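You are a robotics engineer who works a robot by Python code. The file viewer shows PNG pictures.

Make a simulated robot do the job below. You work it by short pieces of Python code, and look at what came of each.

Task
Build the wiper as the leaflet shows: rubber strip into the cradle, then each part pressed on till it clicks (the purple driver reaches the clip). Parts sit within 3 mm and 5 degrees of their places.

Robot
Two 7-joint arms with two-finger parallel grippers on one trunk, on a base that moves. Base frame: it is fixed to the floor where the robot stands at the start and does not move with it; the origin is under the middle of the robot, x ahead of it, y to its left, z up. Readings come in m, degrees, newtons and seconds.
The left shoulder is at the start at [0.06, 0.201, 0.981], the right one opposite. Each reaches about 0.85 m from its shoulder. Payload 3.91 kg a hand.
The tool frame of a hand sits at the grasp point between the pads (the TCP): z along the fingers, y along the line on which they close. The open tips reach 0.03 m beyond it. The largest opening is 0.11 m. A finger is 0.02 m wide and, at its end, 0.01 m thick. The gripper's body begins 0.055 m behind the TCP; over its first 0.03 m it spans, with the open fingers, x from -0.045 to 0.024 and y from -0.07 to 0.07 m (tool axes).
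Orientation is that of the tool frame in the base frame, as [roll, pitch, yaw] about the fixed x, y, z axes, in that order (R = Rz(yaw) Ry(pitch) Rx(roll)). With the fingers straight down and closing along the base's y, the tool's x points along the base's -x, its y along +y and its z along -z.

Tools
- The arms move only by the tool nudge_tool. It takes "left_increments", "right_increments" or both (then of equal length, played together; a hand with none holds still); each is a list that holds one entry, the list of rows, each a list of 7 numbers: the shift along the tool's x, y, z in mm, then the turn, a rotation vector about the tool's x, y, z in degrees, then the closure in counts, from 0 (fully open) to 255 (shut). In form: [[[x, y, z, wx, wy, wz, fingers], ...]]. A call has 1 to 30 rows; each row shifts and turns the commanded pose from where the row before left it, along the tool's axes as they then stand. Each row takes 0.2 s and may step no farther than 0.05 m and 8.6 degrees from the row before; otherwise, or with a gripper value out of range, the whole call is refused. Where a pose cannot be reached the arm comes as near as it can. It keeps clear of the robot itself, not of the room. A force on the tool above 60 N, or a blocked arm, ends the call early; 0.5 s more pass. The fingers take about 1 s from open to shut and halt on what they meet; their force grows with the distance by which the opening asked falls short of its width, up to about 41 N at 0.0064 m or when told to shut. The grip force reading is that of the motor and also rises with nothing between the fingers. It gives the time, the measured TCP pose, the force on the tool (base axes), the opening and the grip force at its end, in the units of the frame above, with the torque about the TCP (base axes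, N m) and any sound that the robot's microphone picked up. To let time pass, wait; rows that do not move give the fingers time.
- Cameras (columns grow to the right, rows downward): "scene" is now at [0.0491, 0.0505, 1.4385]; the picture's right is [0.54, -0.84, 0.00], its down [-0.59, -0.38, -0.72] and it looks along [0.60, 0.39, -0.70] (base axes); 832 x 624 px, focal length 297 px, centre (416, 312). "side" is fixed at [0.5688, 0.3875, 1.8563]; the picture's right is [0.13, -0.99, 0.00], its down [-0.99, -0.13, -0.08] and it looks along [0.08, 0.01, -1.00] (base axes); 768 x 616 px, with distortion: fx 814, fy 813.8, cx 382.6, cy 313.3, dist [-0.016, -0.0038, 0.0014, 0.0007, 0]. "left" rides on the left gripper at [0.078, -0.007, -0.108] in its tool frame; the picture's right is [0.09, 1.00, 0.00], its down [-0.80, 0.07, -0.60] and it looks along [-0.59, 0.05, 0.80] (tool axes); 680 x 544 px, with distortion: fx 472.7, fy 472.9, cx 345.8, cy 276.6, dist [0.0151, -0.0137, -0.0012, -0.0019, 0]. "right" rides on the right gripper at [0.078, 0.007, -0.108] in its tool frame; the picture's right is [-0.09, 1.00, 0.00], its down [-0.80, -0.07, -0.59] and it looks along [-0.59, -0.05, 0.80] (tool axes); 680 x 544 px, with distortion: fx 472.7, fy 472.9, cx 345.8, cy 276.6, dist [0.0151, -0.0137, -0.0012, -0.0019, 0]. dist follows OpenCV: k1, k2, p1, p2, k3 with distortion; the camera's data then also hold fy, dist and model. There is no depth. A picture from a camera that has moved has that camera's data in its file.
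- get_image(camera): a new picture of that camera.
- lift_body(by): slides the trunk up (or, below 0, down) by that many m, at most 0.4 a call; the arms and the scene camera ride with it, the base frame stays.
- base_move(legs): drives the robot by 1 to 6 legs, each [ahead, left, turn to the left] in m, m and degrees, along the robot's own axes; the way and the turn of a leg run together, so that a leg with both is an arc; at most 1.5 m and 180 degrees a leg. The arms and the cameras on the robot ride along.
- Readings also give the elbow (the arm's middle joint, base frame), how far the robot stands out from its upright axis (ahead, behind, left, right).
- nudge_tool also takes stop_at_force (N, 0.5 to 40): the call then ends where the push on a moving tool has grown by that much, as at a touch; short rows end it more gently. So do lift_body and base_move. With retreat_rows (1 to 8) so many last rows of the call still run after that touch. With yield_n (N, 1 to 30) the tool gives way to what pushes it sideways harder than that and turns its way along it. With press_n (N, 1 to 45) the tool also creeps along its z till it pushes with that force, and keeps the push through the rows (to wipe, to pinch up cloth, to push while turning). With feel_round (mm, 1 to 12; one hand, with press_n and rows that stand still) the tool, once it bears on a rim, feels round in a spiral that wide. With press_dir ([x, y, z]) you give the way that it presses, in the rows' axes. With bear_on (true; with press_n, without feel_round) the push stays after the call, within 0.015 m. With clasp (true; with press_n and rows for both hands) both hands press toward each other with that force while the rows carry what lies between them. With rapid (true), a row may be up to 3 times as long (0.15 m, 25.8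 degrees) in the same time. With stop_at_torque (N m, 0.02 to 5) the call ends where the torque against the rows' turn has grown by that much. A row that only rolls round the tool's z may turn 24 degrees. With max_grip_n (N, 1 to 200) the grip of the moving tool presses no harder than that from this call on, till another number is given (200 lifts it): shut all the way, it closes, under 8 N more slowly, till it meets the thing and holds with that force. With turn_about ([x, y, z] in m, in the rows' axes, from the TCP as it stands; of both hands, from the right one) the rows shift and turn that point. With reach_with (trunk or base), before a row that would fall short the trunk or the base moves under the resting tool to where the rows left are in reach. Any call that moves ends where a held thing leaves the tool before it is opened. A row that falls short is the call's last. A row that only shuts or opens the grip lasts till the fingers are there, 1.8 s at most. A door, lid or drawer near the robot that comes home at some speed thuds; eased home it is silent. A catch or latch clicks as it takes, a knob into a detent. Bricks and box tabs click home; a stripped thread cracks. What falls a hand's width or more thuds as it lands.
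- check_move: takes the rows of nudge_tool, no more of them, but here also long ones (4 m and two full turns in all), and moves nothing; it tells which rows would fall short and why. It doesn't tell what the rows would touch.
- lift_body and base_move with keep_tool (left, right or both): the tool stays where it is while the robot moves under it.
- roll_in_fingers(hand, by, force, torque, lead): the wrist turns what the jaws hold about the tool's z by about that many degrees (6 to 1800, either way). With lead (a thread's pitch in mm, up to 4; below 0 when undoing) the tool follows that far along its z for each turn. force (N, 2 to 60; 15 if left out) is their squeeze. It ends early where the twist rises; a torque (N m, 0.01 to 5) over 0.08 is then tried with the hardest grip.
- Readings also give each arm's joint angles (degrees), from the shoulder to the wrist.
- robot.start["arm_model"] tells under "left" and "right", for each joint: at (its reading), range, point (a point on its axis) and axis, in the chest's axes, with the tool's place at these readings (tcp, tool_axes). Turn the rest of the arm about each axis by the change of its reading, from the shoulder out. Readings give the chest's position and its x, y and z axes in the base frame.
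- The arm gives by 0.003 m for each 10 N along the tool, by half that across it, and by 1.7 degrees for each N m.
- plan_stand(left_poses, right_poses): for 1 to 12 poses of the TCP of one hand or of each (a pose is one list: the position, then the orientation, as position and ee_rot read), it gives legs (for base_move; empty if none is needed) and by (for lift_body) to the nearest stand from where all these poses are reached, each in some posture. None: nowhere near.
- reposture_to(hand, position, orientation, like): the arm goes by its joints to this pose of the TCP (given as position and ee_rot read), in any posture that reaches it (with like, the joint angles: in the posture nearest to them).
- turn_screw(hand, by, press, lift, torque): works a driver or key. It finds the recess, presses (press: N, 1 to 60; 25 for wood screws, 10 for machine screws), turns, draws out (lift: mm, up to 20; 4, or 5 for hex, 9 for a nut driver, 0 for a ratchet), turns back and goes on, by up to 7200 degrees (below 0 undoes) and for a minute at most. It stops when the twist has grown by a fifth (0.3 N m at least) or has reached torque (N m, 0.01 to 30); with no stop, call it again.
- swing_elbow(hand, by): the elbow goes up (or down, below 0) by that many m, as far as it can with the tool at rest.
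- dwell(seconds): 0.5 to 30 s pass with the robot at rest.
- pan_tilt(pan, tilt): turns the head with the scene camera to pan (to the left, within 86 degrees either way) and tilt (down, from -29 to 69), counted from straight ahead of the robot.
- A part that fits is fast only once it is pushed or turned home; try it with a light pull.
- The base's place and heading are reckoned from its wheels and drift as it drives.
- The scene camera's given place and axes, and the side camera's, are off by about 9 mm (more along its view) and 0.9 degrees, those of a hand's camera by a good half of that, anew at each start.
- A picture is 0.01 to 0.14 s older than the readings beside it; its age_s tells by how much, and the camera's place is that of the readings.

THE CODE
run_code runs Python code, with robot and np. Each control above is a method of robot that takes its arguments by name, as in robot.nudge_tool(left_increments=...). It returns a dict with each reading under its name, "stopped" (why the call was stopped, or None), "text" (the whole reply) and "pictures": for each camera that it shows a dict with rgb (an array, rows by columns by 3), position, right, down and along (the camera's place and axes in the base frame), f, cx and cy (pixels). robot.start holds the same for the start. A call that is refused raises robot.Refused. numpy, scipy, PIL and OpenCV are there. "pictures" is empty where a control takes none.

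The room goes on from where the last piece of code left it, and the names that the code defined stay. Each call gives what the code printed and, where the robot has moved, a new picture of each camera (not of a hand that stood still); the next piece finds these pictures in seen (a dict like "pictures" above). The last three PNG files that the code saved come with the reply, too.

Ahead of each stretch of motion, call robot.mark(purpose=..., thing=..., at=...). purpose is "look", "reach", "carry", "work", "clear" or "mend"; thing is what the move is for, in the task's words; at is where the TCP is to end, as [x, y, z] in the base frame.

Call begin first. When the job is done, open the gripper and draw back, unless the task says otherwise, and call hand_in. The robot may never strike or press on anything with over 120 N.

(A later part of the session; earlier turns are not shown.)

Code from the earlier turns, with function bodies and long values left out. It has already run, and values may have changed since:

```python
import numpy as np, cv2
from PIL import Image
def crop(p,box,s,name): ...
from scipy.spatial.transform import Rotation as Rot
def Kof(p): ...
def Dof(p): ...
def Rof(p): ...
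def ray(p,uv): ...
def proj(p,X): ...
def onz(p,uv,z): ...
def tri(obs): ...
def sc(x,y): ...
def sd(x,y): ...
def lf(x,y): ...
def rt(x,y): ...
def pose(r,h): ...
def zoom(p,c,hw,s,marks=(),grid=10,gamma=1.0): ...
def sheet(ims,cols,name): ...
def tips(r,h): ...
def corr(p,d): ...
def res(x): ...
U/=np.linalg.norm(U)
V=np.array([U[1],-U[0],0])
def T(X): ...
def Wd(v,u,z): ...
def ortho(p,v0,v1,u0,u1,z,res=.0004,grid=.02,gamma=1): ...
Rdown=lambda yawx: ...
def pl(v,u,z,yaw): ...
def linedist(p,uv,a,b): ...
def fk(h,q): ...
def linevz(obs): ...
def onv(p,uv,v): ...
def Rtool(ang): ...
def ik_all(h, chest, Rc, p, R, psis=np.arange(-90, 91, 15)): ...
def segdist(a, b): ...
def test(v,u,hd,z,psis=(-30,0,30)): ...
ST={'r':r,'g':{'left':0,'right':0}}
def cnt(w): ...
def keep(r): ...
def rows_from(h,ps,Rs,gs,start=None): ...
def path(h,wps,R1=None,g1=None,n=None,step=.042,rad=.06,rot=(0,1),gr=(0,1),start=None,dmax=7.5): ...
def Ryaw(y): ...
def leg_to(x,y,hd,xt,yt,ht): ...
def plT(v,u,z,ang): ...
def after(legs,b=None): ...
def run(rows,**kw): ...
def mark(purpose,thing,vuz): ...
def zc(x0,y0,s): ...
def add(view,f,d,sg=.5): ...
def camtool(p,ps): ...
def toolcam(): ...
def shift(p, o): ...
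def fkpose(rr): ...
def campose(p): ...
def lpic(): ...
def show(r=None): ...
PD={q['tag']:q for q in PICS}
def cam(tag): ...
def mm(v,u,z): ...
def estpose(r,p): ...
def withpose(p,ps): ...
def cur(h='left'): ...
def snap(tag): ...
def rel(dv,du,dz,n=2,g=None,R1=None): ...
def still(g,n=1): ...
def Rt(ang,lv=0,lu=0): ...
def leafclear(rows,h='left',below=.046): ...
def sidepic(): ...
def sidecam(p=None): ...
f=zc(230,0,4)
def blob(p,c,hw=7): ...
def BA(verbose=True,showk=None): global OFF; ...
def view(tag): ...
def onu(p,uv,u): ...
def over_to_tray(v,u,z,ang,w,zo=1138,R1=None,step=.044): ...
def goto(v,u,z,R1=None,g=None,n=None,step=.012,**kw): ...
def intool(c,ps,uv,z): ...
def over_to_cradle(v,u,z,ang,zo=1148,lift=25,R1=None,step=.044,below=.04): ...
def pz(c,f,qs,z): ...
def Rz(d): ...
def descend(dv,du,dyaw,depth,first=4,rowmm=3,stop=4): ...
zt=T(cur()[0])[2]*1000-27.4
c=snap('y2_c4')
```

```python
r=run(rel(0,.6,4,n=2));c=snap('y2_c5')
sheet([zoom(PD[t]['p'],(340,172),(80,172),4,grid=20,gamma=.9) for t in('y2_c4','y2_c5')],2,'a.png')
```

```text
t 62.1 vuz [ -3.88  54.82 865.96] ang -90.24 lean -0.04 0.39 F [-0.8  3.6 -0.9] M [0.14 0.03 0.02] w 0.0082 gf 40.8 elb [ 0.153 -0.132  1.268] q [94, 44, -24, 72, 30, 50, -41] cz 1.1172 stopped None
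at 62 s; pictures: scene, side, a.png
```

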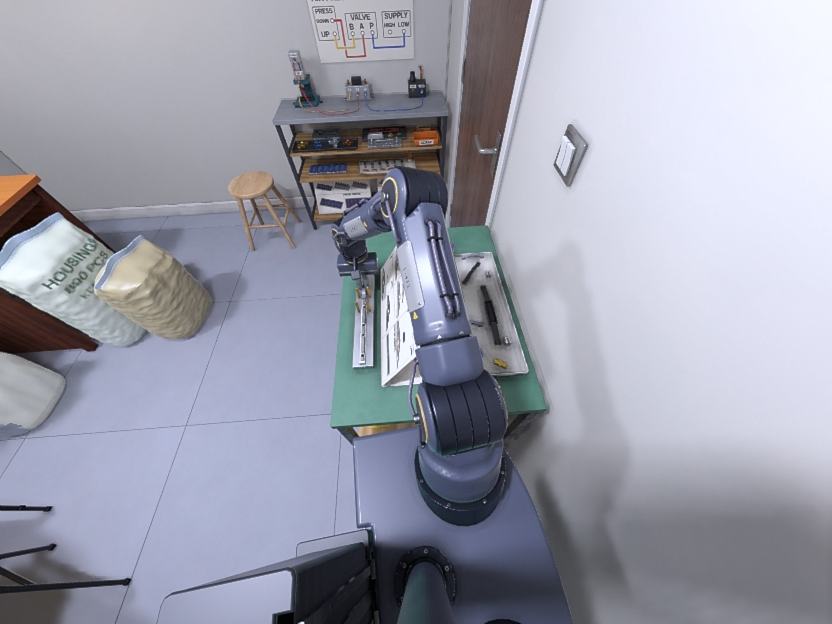

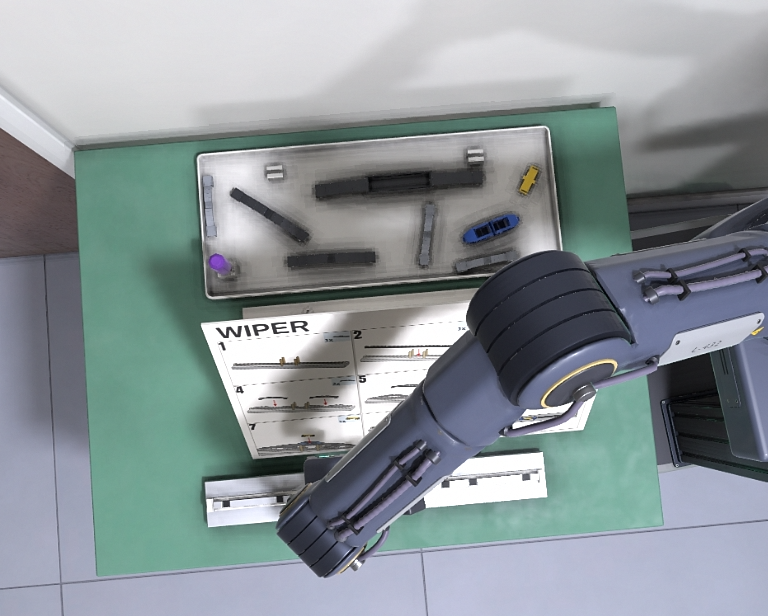

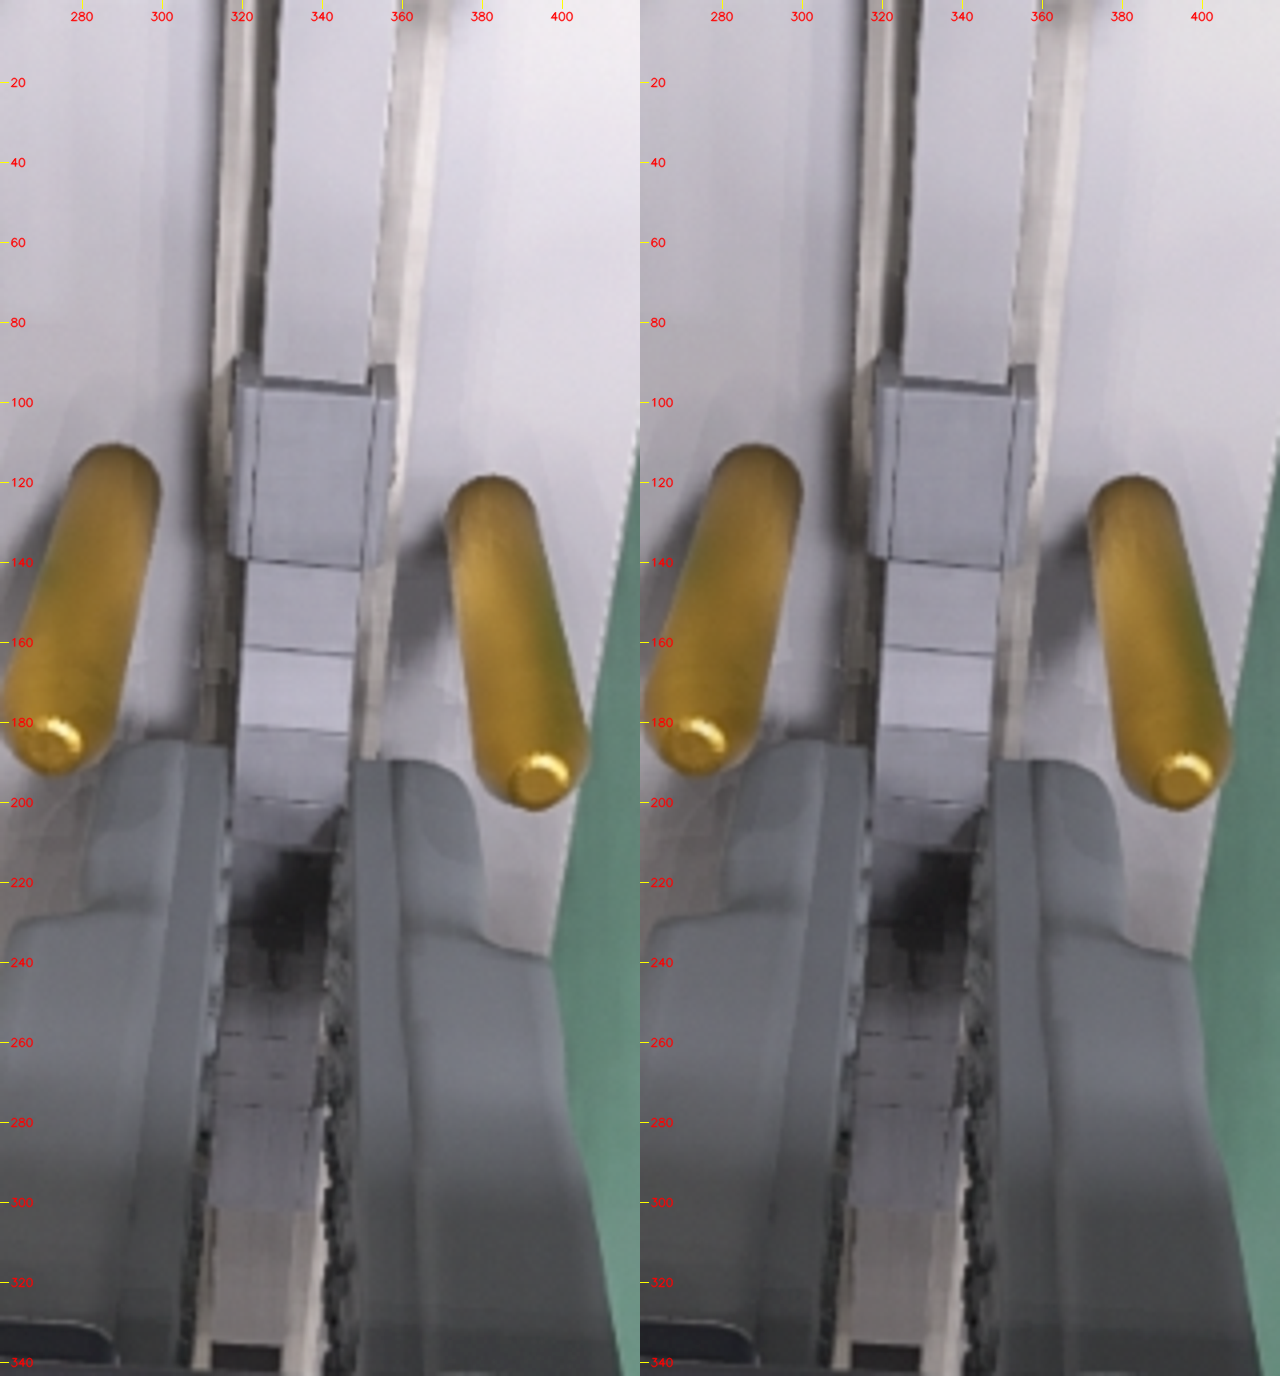

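```python
r=run(rel(0,.8,3,n=2)+still(255,2));c=snap('y2_c6')
sheet([zoom(PD[t]['p'],(340,172),(80,172),4,grid=20,gamma=.9) for t in('y2_c5','y2_c6')],2,'a.png')
```

```text
t 63.0 vuz [ -3.84  54.58 869.96] ang -90.23 lean 0.07 0.45 F [ 0.9 -0.2 -1.2] M [0.16 0.01 0.01] w 0.0082 gf 41.2 elb [ 0.155 -0.133  1.268] q [94, 43, -24, 72, 30, 51, -41] cz 1.1173 stopped None
at 63 s; pictures: scene, left, side, a.png
```

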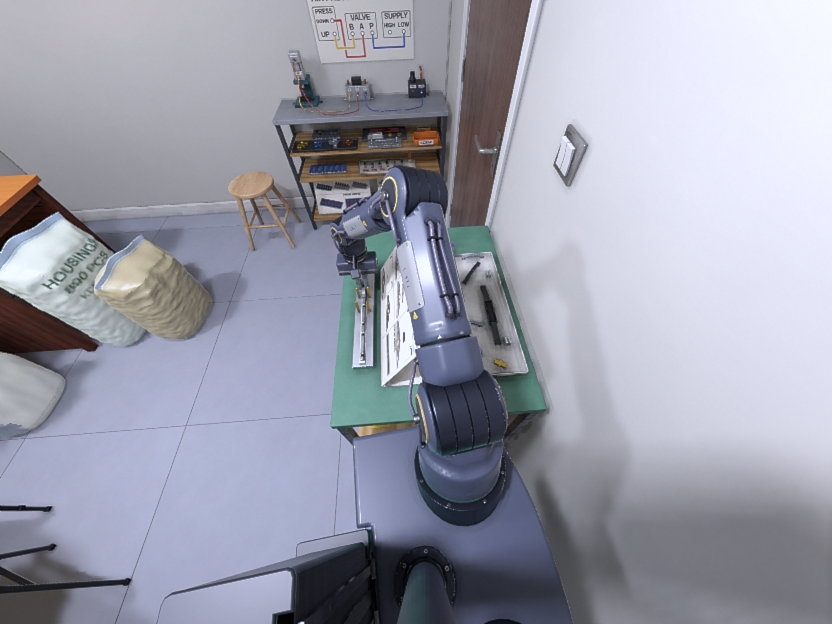

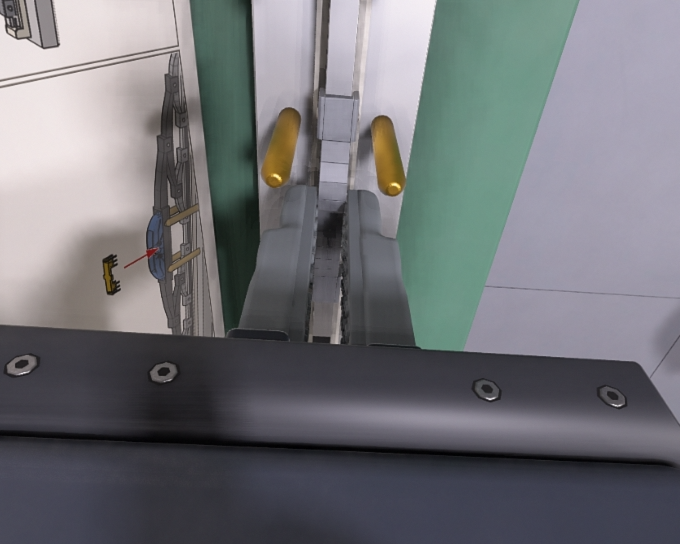

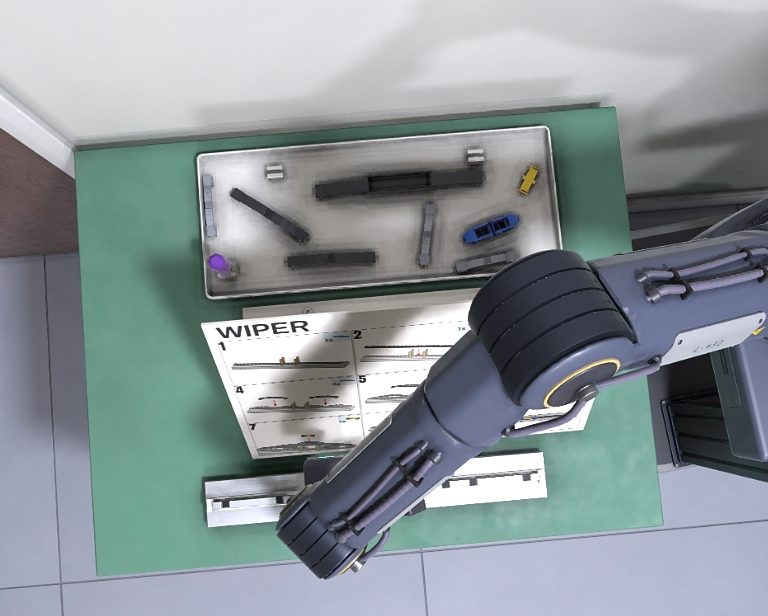

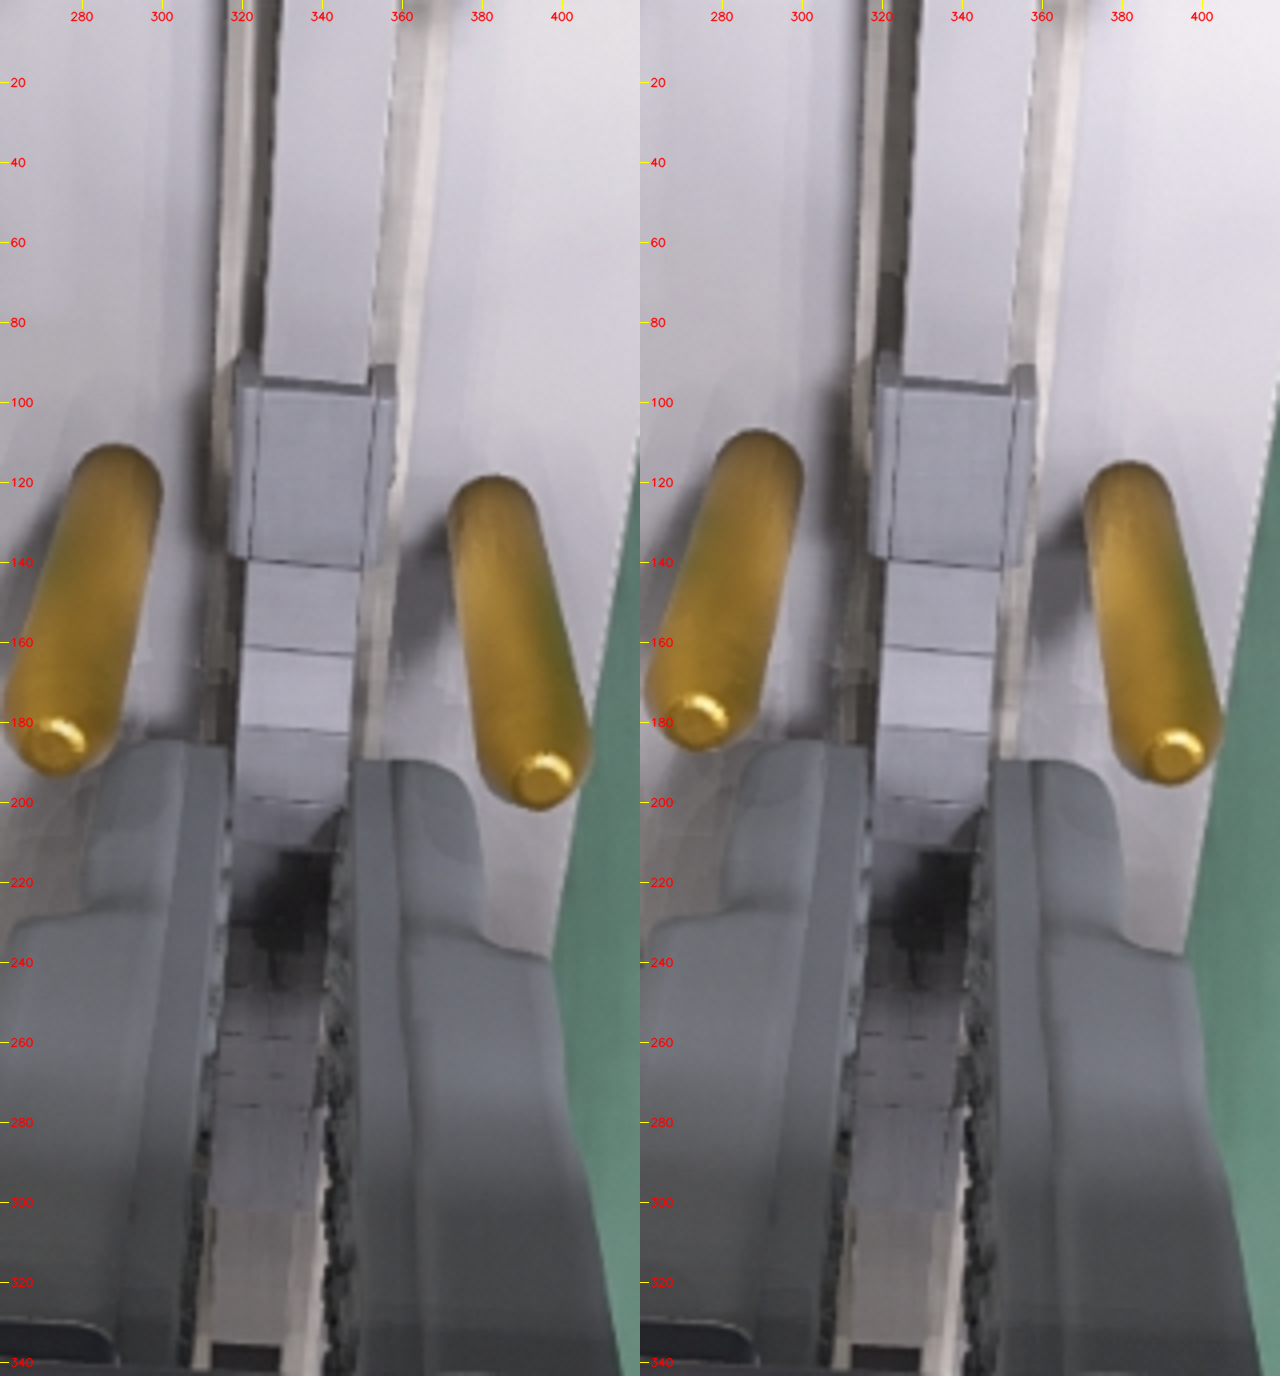

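```python
g=cnt(.02)
r=run(rel(0,0,-5.5,n=2)+still(255,1)+still(g,2))
mark('clear','first small yoke',(-.0035,.055,.915))
c=snap('y2_c7')
mark('reach','second small yoke',(.312,-.088,.844))
rows=over_to_tray(312.2,-88.3,870,-10.9,.02)
print(len(rows),leafclear(rows,below=.03),robot.check_move(left_increments=[rows])['text'],np.round(rows[:3],1))
r=run(rows);c=snap('y3_h');sc_=sidecam()
Image.fromarray(zoom(PD['y2_c7']['p'],(340,170),(110,170),4,grid=20,gamma=.9)).save('a.png')
Image.fromarray(ortho(c,.25,.36,-.235,-.06,.815,res=.000125,grid=.005)).save('b.png')
Image.fromarray(ortho(sc_,-.04,.04,-.22,.22,.834,res=.00025,grid=.01,gamma=1.5)).save('c.png')
```

```text
t 64.5 vuz [ -4.61  55.09 864.98] ang -90.29 lean 0.16 0.20 F [-0.7 -0.4  0.6] M [-0.02 -0.01 -0.04] w 0.0191 gf 0.2 elb [ 0.153 -0.13   1.269] q [94, 44, -24, 72, 30, 51, -41] cz 1.1173 stopped None
20 0.046 every row is in reach [[  0.1  -0.3 -12.5   0.    0.    0.  208.8]
 [  1.6  -4.1 -28.8   0.    0.    0.  208.8]
 [  4.7 -11.6 -39.7   0.    0.    0.  208.8]]
t 68.9 vuz [313.2  -88.48 868.99] ang -10.70 lean 0.07 -0.15 F [-0.5  0.2  0.5] M [ 0.02 -0.03  0.  ] w 0.0191 gf 0.1 elb [ 0.268 -0.205  1.358] q [53, 27, -16, 112, -2, 24, 100] cz 1.1178 stopped None
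at 69 s; pictures: scene, left, side, a.png, b.png, c.png
```

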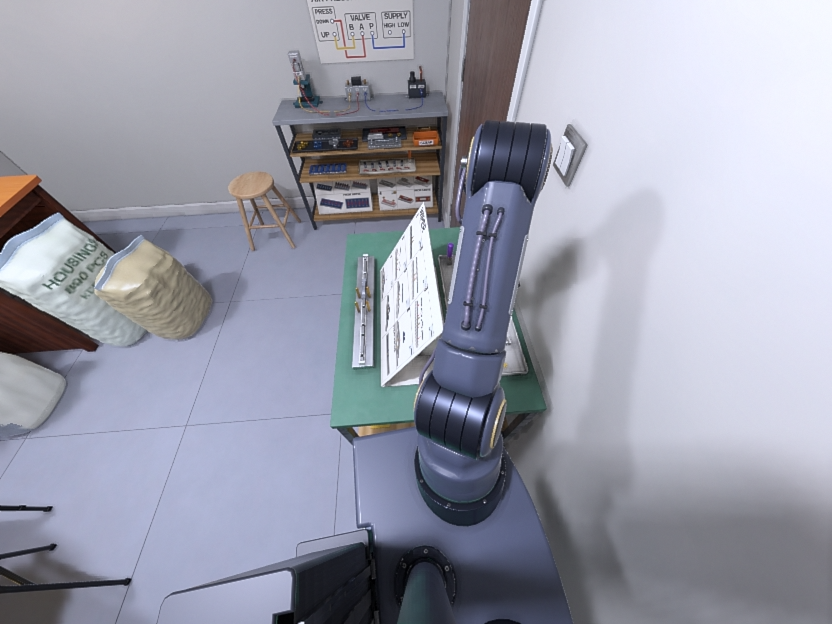

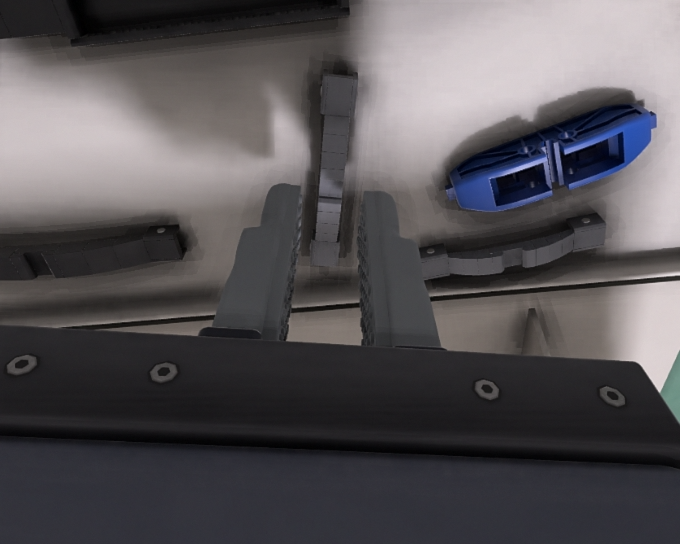

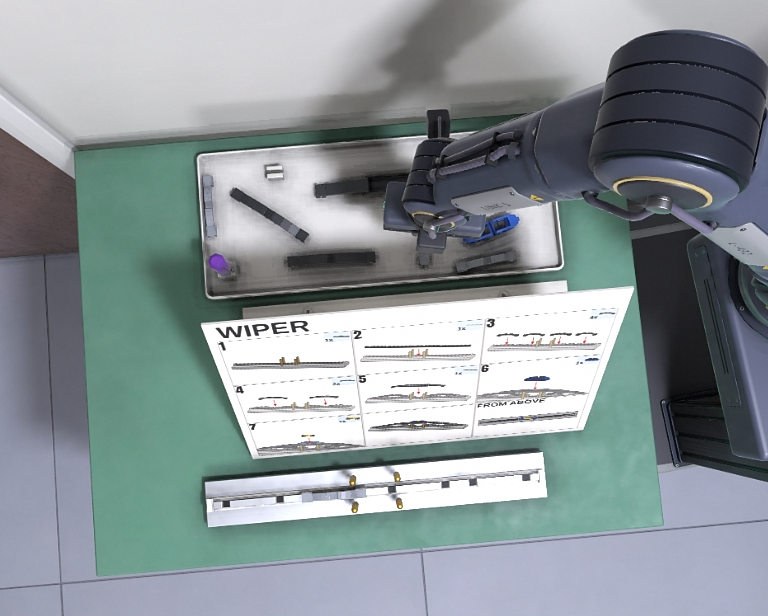

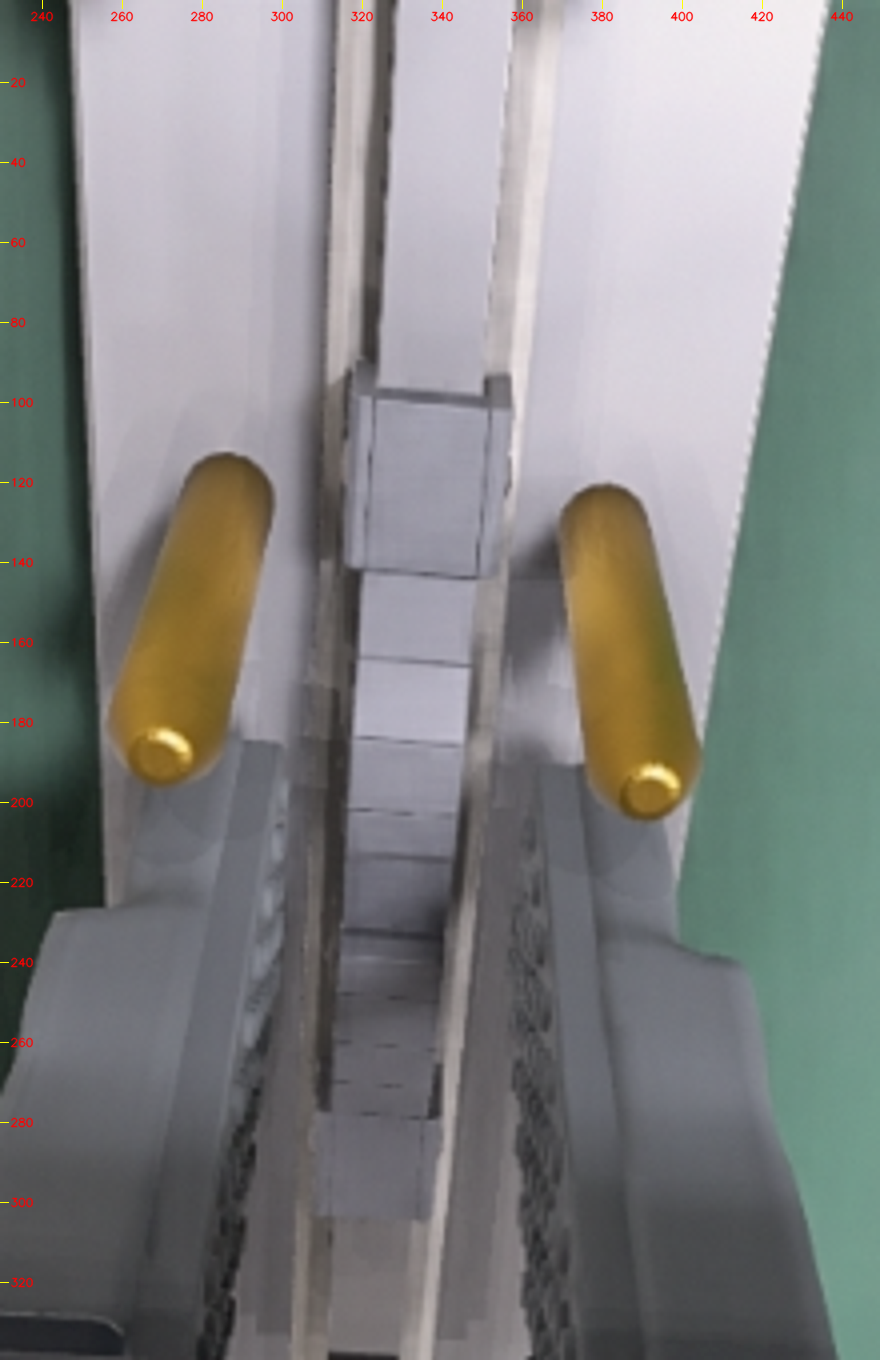

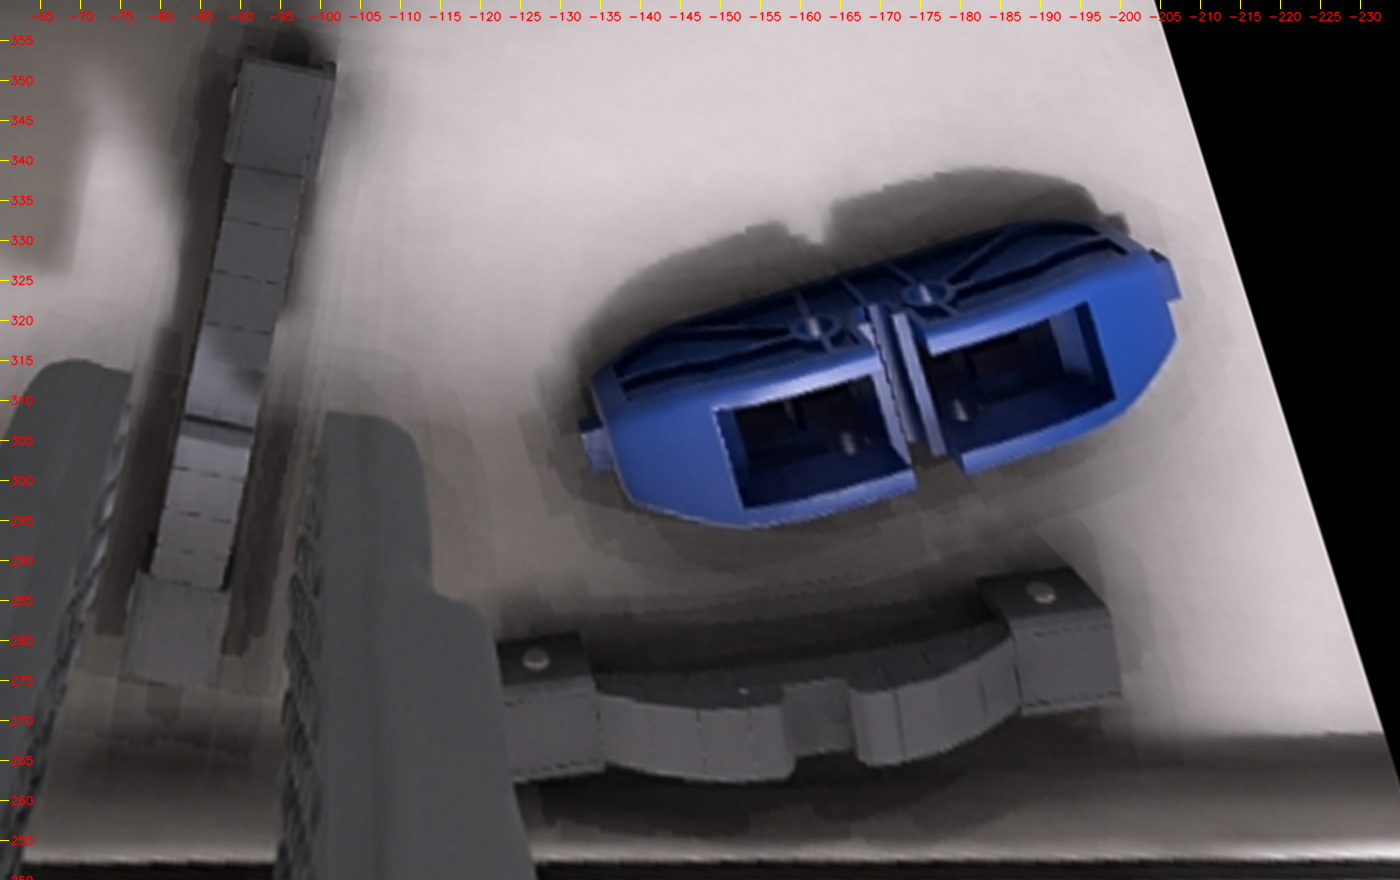

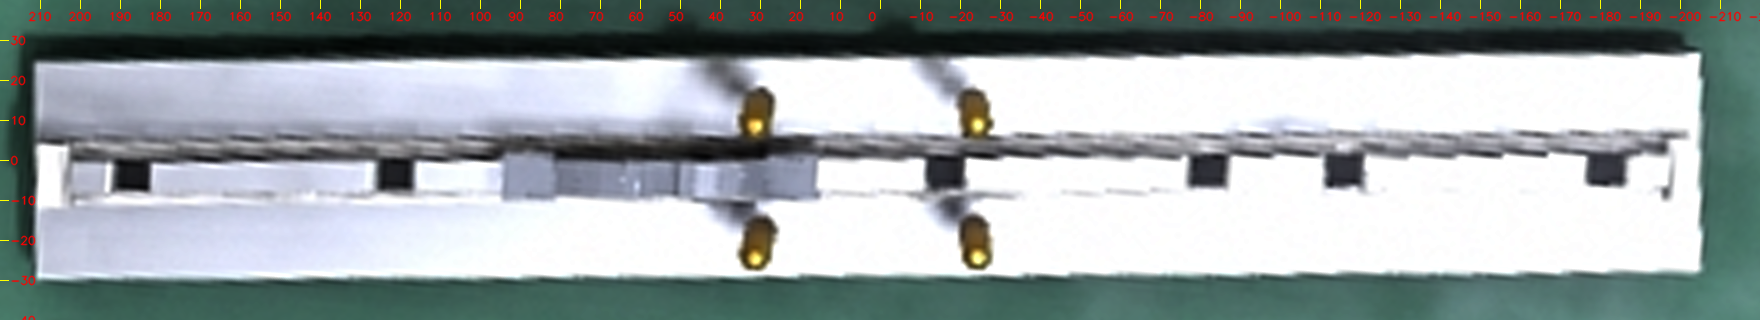

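```python
r=run(path('left',[mm(313.0,-88.6,842.8)],Rt(-10.85),n=4)+still(255));c=snap('y3_grip')
Image.fromarray(zoom(c,(340,190),(70,130),5,grid=20,gamma=.7)).save('a.png')
assert .0075<r['left_width']<.009
mark('carry','second small yoke',(-.003,-.0485,.865))
rows=over_to_cradle(-3.0,-49.5,879,-90.0)
print(len(rows),leafclear(rows,below=.04),robot.check_move(left_increments=[rows])['text'])
r=run(rows);c=snap('y3_c1')
Image.fromarray(zoom(c,(340,172),(110,172),4,grid=20,gamma=.9)).save('b.png')
```

```text
t 71.2 vuz [313.85 -86.58 843.73] ang -10.81 lean 0.10 0.32 F [ 0.8 -0.6  1.7] M [0.01 0.06 0.  ] w 0.0085 gf 40.8 elb [ 0.276 -0.188  1.343] q [54, 31, -15, 111, -1, 20, 99] cz 1.1178 stopped None
20 0.043 every row is in reach
t 75.7 vuz [ -2.3  -50.71 880.72] ang -89.93 lean -0.25 -0.18 F [-0.3 -0.  -0.2] M [ 0.05 -0.    0.02] w 0.0085 gf 41.2 elb [ 0.189 -0.15   1.31 ] q [84, 36, -40, 97, 46, 44, -61] cz 1.1193 stopped None
at 76 s; pictures: scene, left, side, a.png, b.png
```

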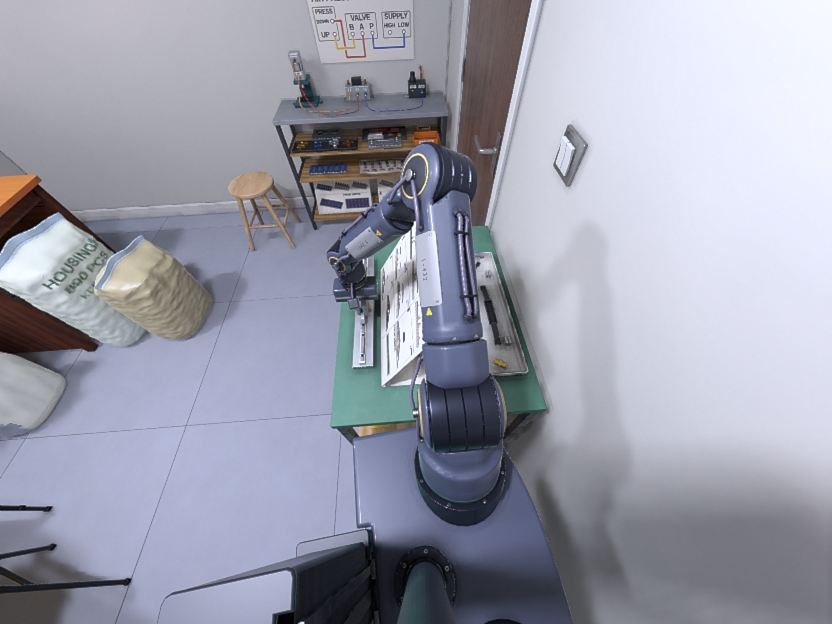

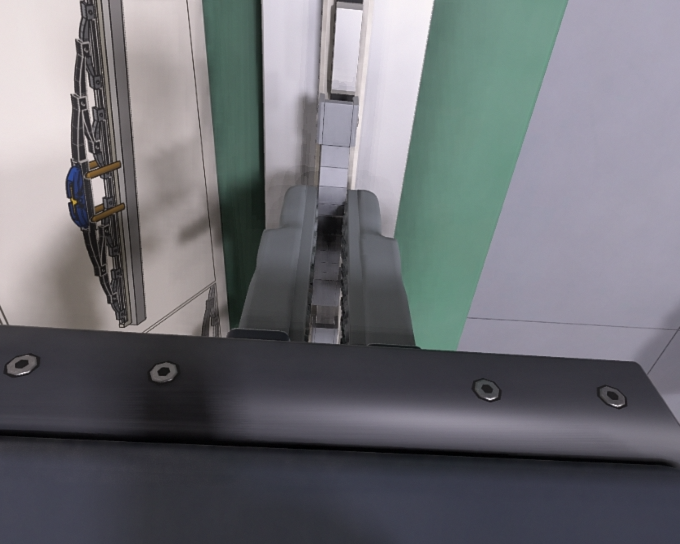

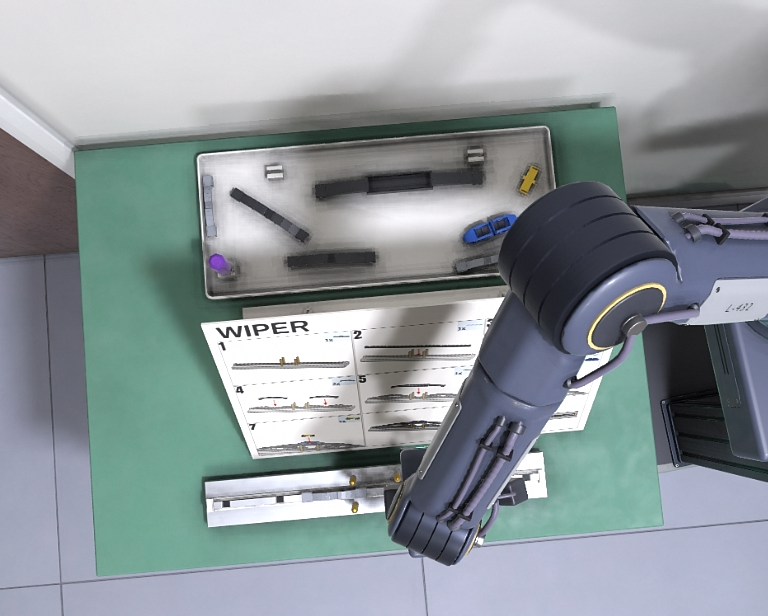

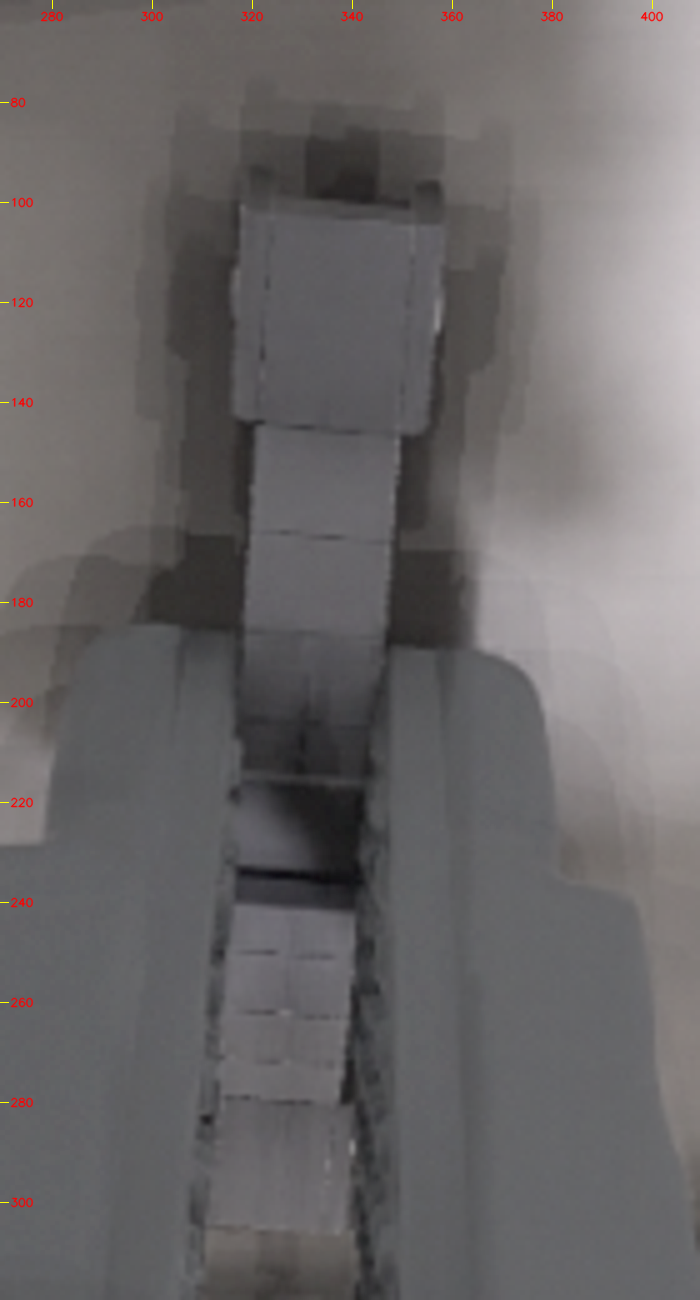

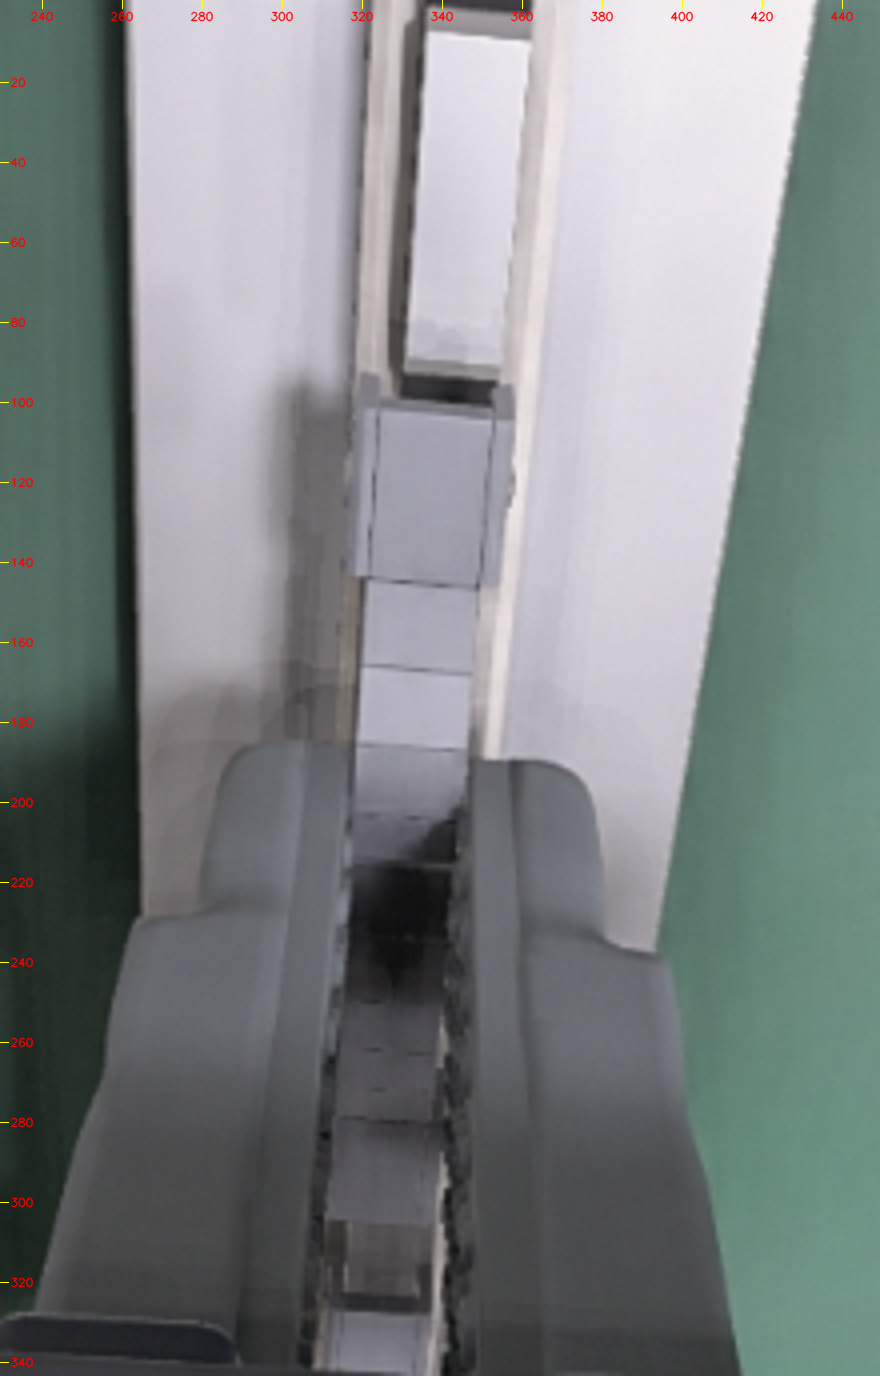

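```python
def held(c,f,qs,Ln):
    from scipy.optimize import brentq
    def e(z): a=pz(c,f,qs,z);return np.linalg.norm(a[:2].mean(0)-a[2:].mean(0))-Ln
    z=brentq(e,780,930);a=pz(c,f,qs,z);n,fa=a[:2].mean(0),a[2:].mean(0)
    print('held z %.1f (tool %.1f) centre'%(z,T(cur()[0])[2]*1000-z),((n+fa)/2).round(2),'near',n.round(2),'far',fa.round(2),'widths',np.linalg.norm(a[0]-a[1]).round(1),np.linalg.norm(a[2]-a[3]).round(1));return (n+fa)/2
held(c,f,[(357,406),(515,419),(330,1218),(440,1225)],77.8)
print(pz(c,f,[(357,406),(515,419),(330,1218),(440,1225)],880.72-28.4))
print('strip',pz(c,f,[(405,358),(503,365),(428,30),(530,42)],833.7),'yoke1',pz(c,f,[(328,1310),(432,1315)],838.5))
print('rails',pz(c,f,[(370,5),(575,5),(357,300),(548,300)],825))
```

```text
held z 852.5 (tool 28.3) centre [ -2.93 -49.93 852.46] near [ -2.33 -88.83 852.46] far [ -3.52 -11.04 852.46] widths 11.6 10.8
[[  3.4804 -88.746  852.32  ]
 [ -8.155  -88.8307 852.32  ]
 [  1.8873 -10.943  852.32  ]
 [ -8.9356 -10.899  852.32  ]]
strip [[   0.0985  -87.3271  833.7   ]
 [  -7.9334  -87.4816  833.7   ]
 [  -0.0067 -110.7507  833.7   ]
 [  -7.6319 -110.6553  833.7   ]] yoke1 [[  1.5597  14.2061 838.5   ]
 [-10.0927  14.0614 838.5   ]]
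rails [[   4.5456 -110.9195  825.    ]
 [ -11.3179 -112.3497  825.    ]
 [   4.4094  -89.2814  825.    ]
 [ -11.6892  -90.7037  825.    ]]
at 76 s; pictures: none, as the robot has not moved
```

```python
def angof(R): return np.degrees(np.arctan2(R[:,0]@U,R[:,0]@V))
def descend(dv,du,dyaw,depth,lean=None,first=4,rowmm=3,stop=4,piv=.035):
    p,R=cur();R1=Rz(dyaw)@R if lean is None else Rt(angof(R)+dyaw,*lean);lat=(dv*V+du*U)/1000;g=ST['g']['left']
    d=(R1-R)@[0,0,piv];d[2]=0;lat=lat-d
    Rm=R@Rot.from_rotvec(Rot.from_matrix(R.T@R1).as_rotvec()*.6).as_matrix()
    ps=[p+lat*.6+[0,0,-first/2000],p+lat+[0,0,-first/1000]];Rs=[Rm,R1]
    n=int(np.ceil((depth-first)/rowmm))
    for k in range(1,n+1): ps.append(p+lat+[0,0,-(first+(depth-first)*k/n)/1000]);Rs.append(R1)
    return run(rows_from('left',ps,Rs,[g]*len(ps)),stop_at_force=stop)
mark('work','second small yoke',(-.0037,-.05,.867))
r=descend(-1.35,.4,-.3,20,lean=(0,.25));c=snap('y3_c2')
zc_=T(cur()[0])[2]*1000
if zc_<870.3:
    r=run(still(255,7),press_n=20);c=snap('y3_c3')
    sheet([zoom(PD[t]['p'],(340,172),(80,172),4,grid=20,gamma=.9) for t in('y3_c2','y3_c3')],2,'a.png')
else: Image.fromarray(zoom(c,(340,172),(110,172),4,grid=20,gamma=.9)).save('b.png')
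```

```text
t 77.4 vuz [ -5.56 -49.97 871.99] ang -90.35 lean 0.31 0.14 F [-0.2  1.   0.4] M [-0.03  0.02 -0.01] w 0.0084 gf 41.3 elb [ 0.18  -0.149  1.305] q [86, 37, -38, 96, 47, 43, -64] cz 1.1192 stopped stopped in row 6 (left hand): the force on the tool changed by as much as was asked; the commanded pose now lies on the row's line, as far along as the tool got
   >> stopped in row 6 (left hand): the force on the tool changed by as much as was asked; the commanded pose now lies on the row's line, as far along as the tool got
at 77 s; pictures: scene, left, side, b.png
```

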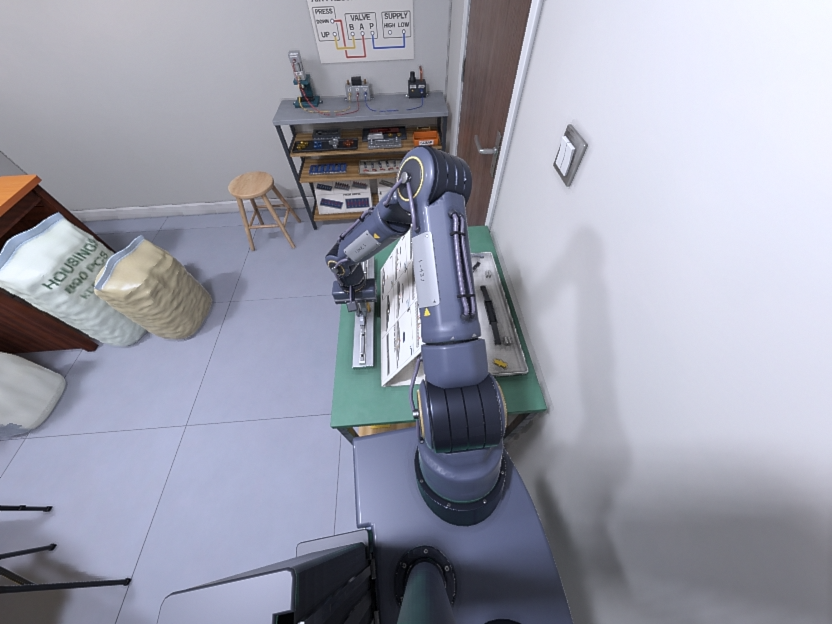

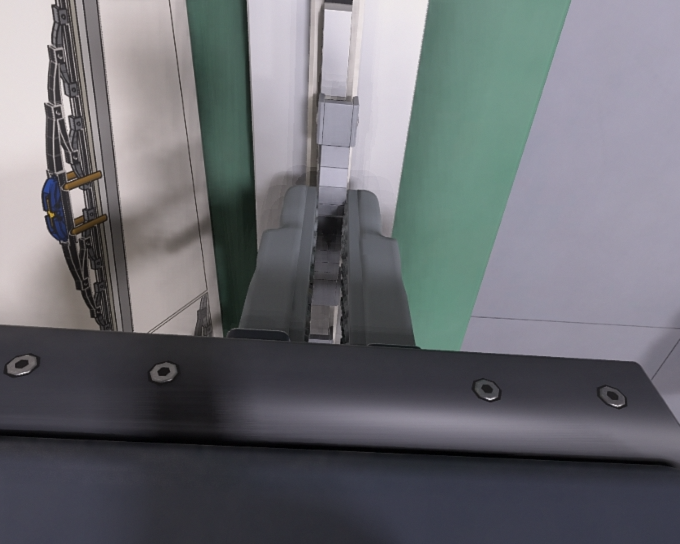

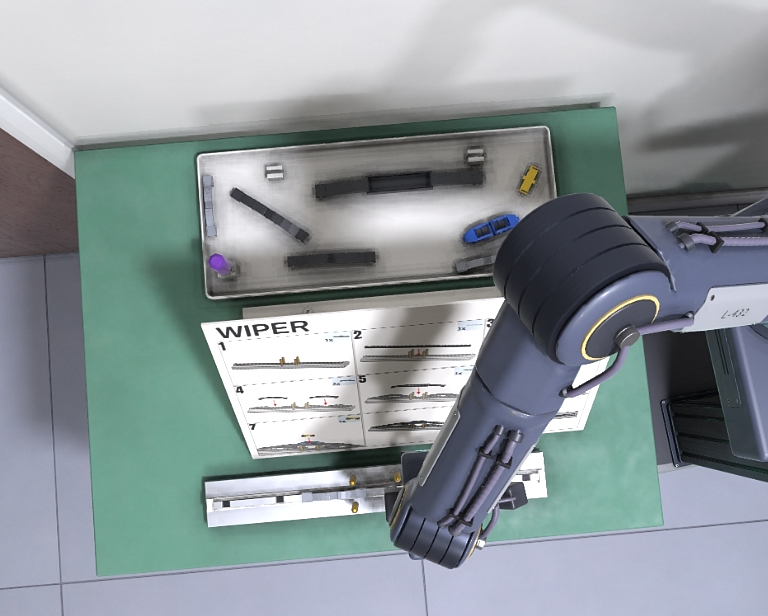

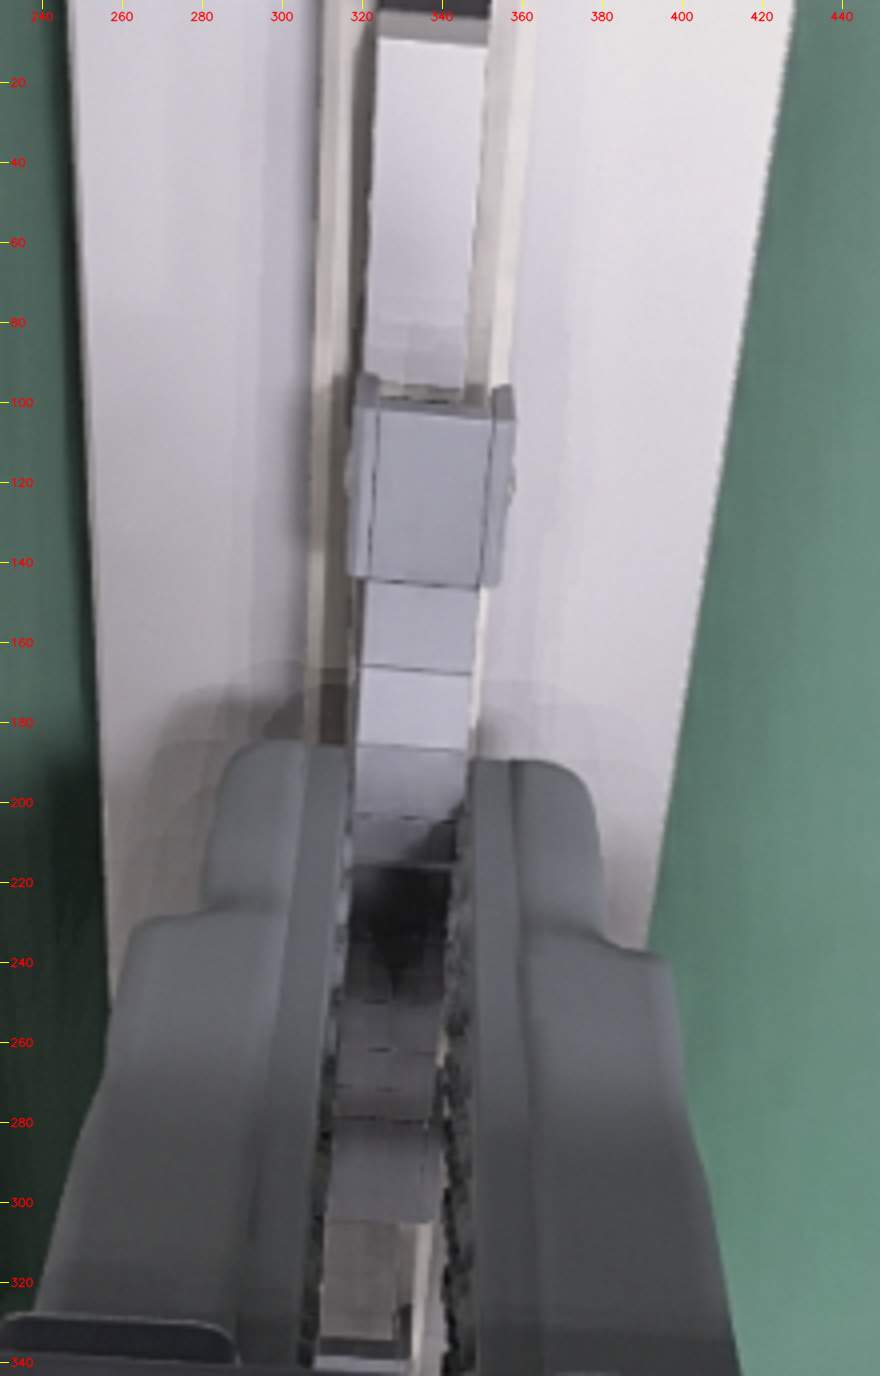

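```python
held(c,f,[(357,406),(515,419),(328,1218),(440,1225)],77.8)
print('strip',pz(c,f,[(366,380),(464,388),(378,36),(490,46)],833.7),'yoke1 right',pz(c,f,[(411,1360)],838.5))
mark('mend','second small yoke',(-.0038,-.05,.867))
r=run(rel(1.3,0,1.2,n=2));c=snap('y3_c3')
Image.fromarray(zoom(c,(340,172),(110,172),4,grid=20,gamma=.9)).save('b.png')
```

```text
held z 844.2 (tool 27.8) centre [ -5.85 -49.23 844.19] near [ -5.59 -88.13 844.19] far [ -6.11 -10.34 844.19] widths 11.6 11.0
strip [[  -0.1048  -86.9405  833.7   ]
 [  -7.7382  -86.9734  833.7   ]
 [   0.1835 -110.3098  833.7   ]
 [  -7.6973 -110.3561  833.7   ]] yoke1 right [[-10.2091  13.9595 838.5   ]]
t 78.1 vuz [ -4.12 -48.83 872.56] ang -90.42 lean 0.27 0.15 F [-0.  -0.9 -0.1] M [-0.02  0.    0.01] w 0.0084 gf 40.5 elb [ 0.186 -0.151  1.307] q [86, 36, -38, 97, 47, 43, -63] cz 1.1193 stopped None
at 78 s; pictures: scene, side, b.png
```

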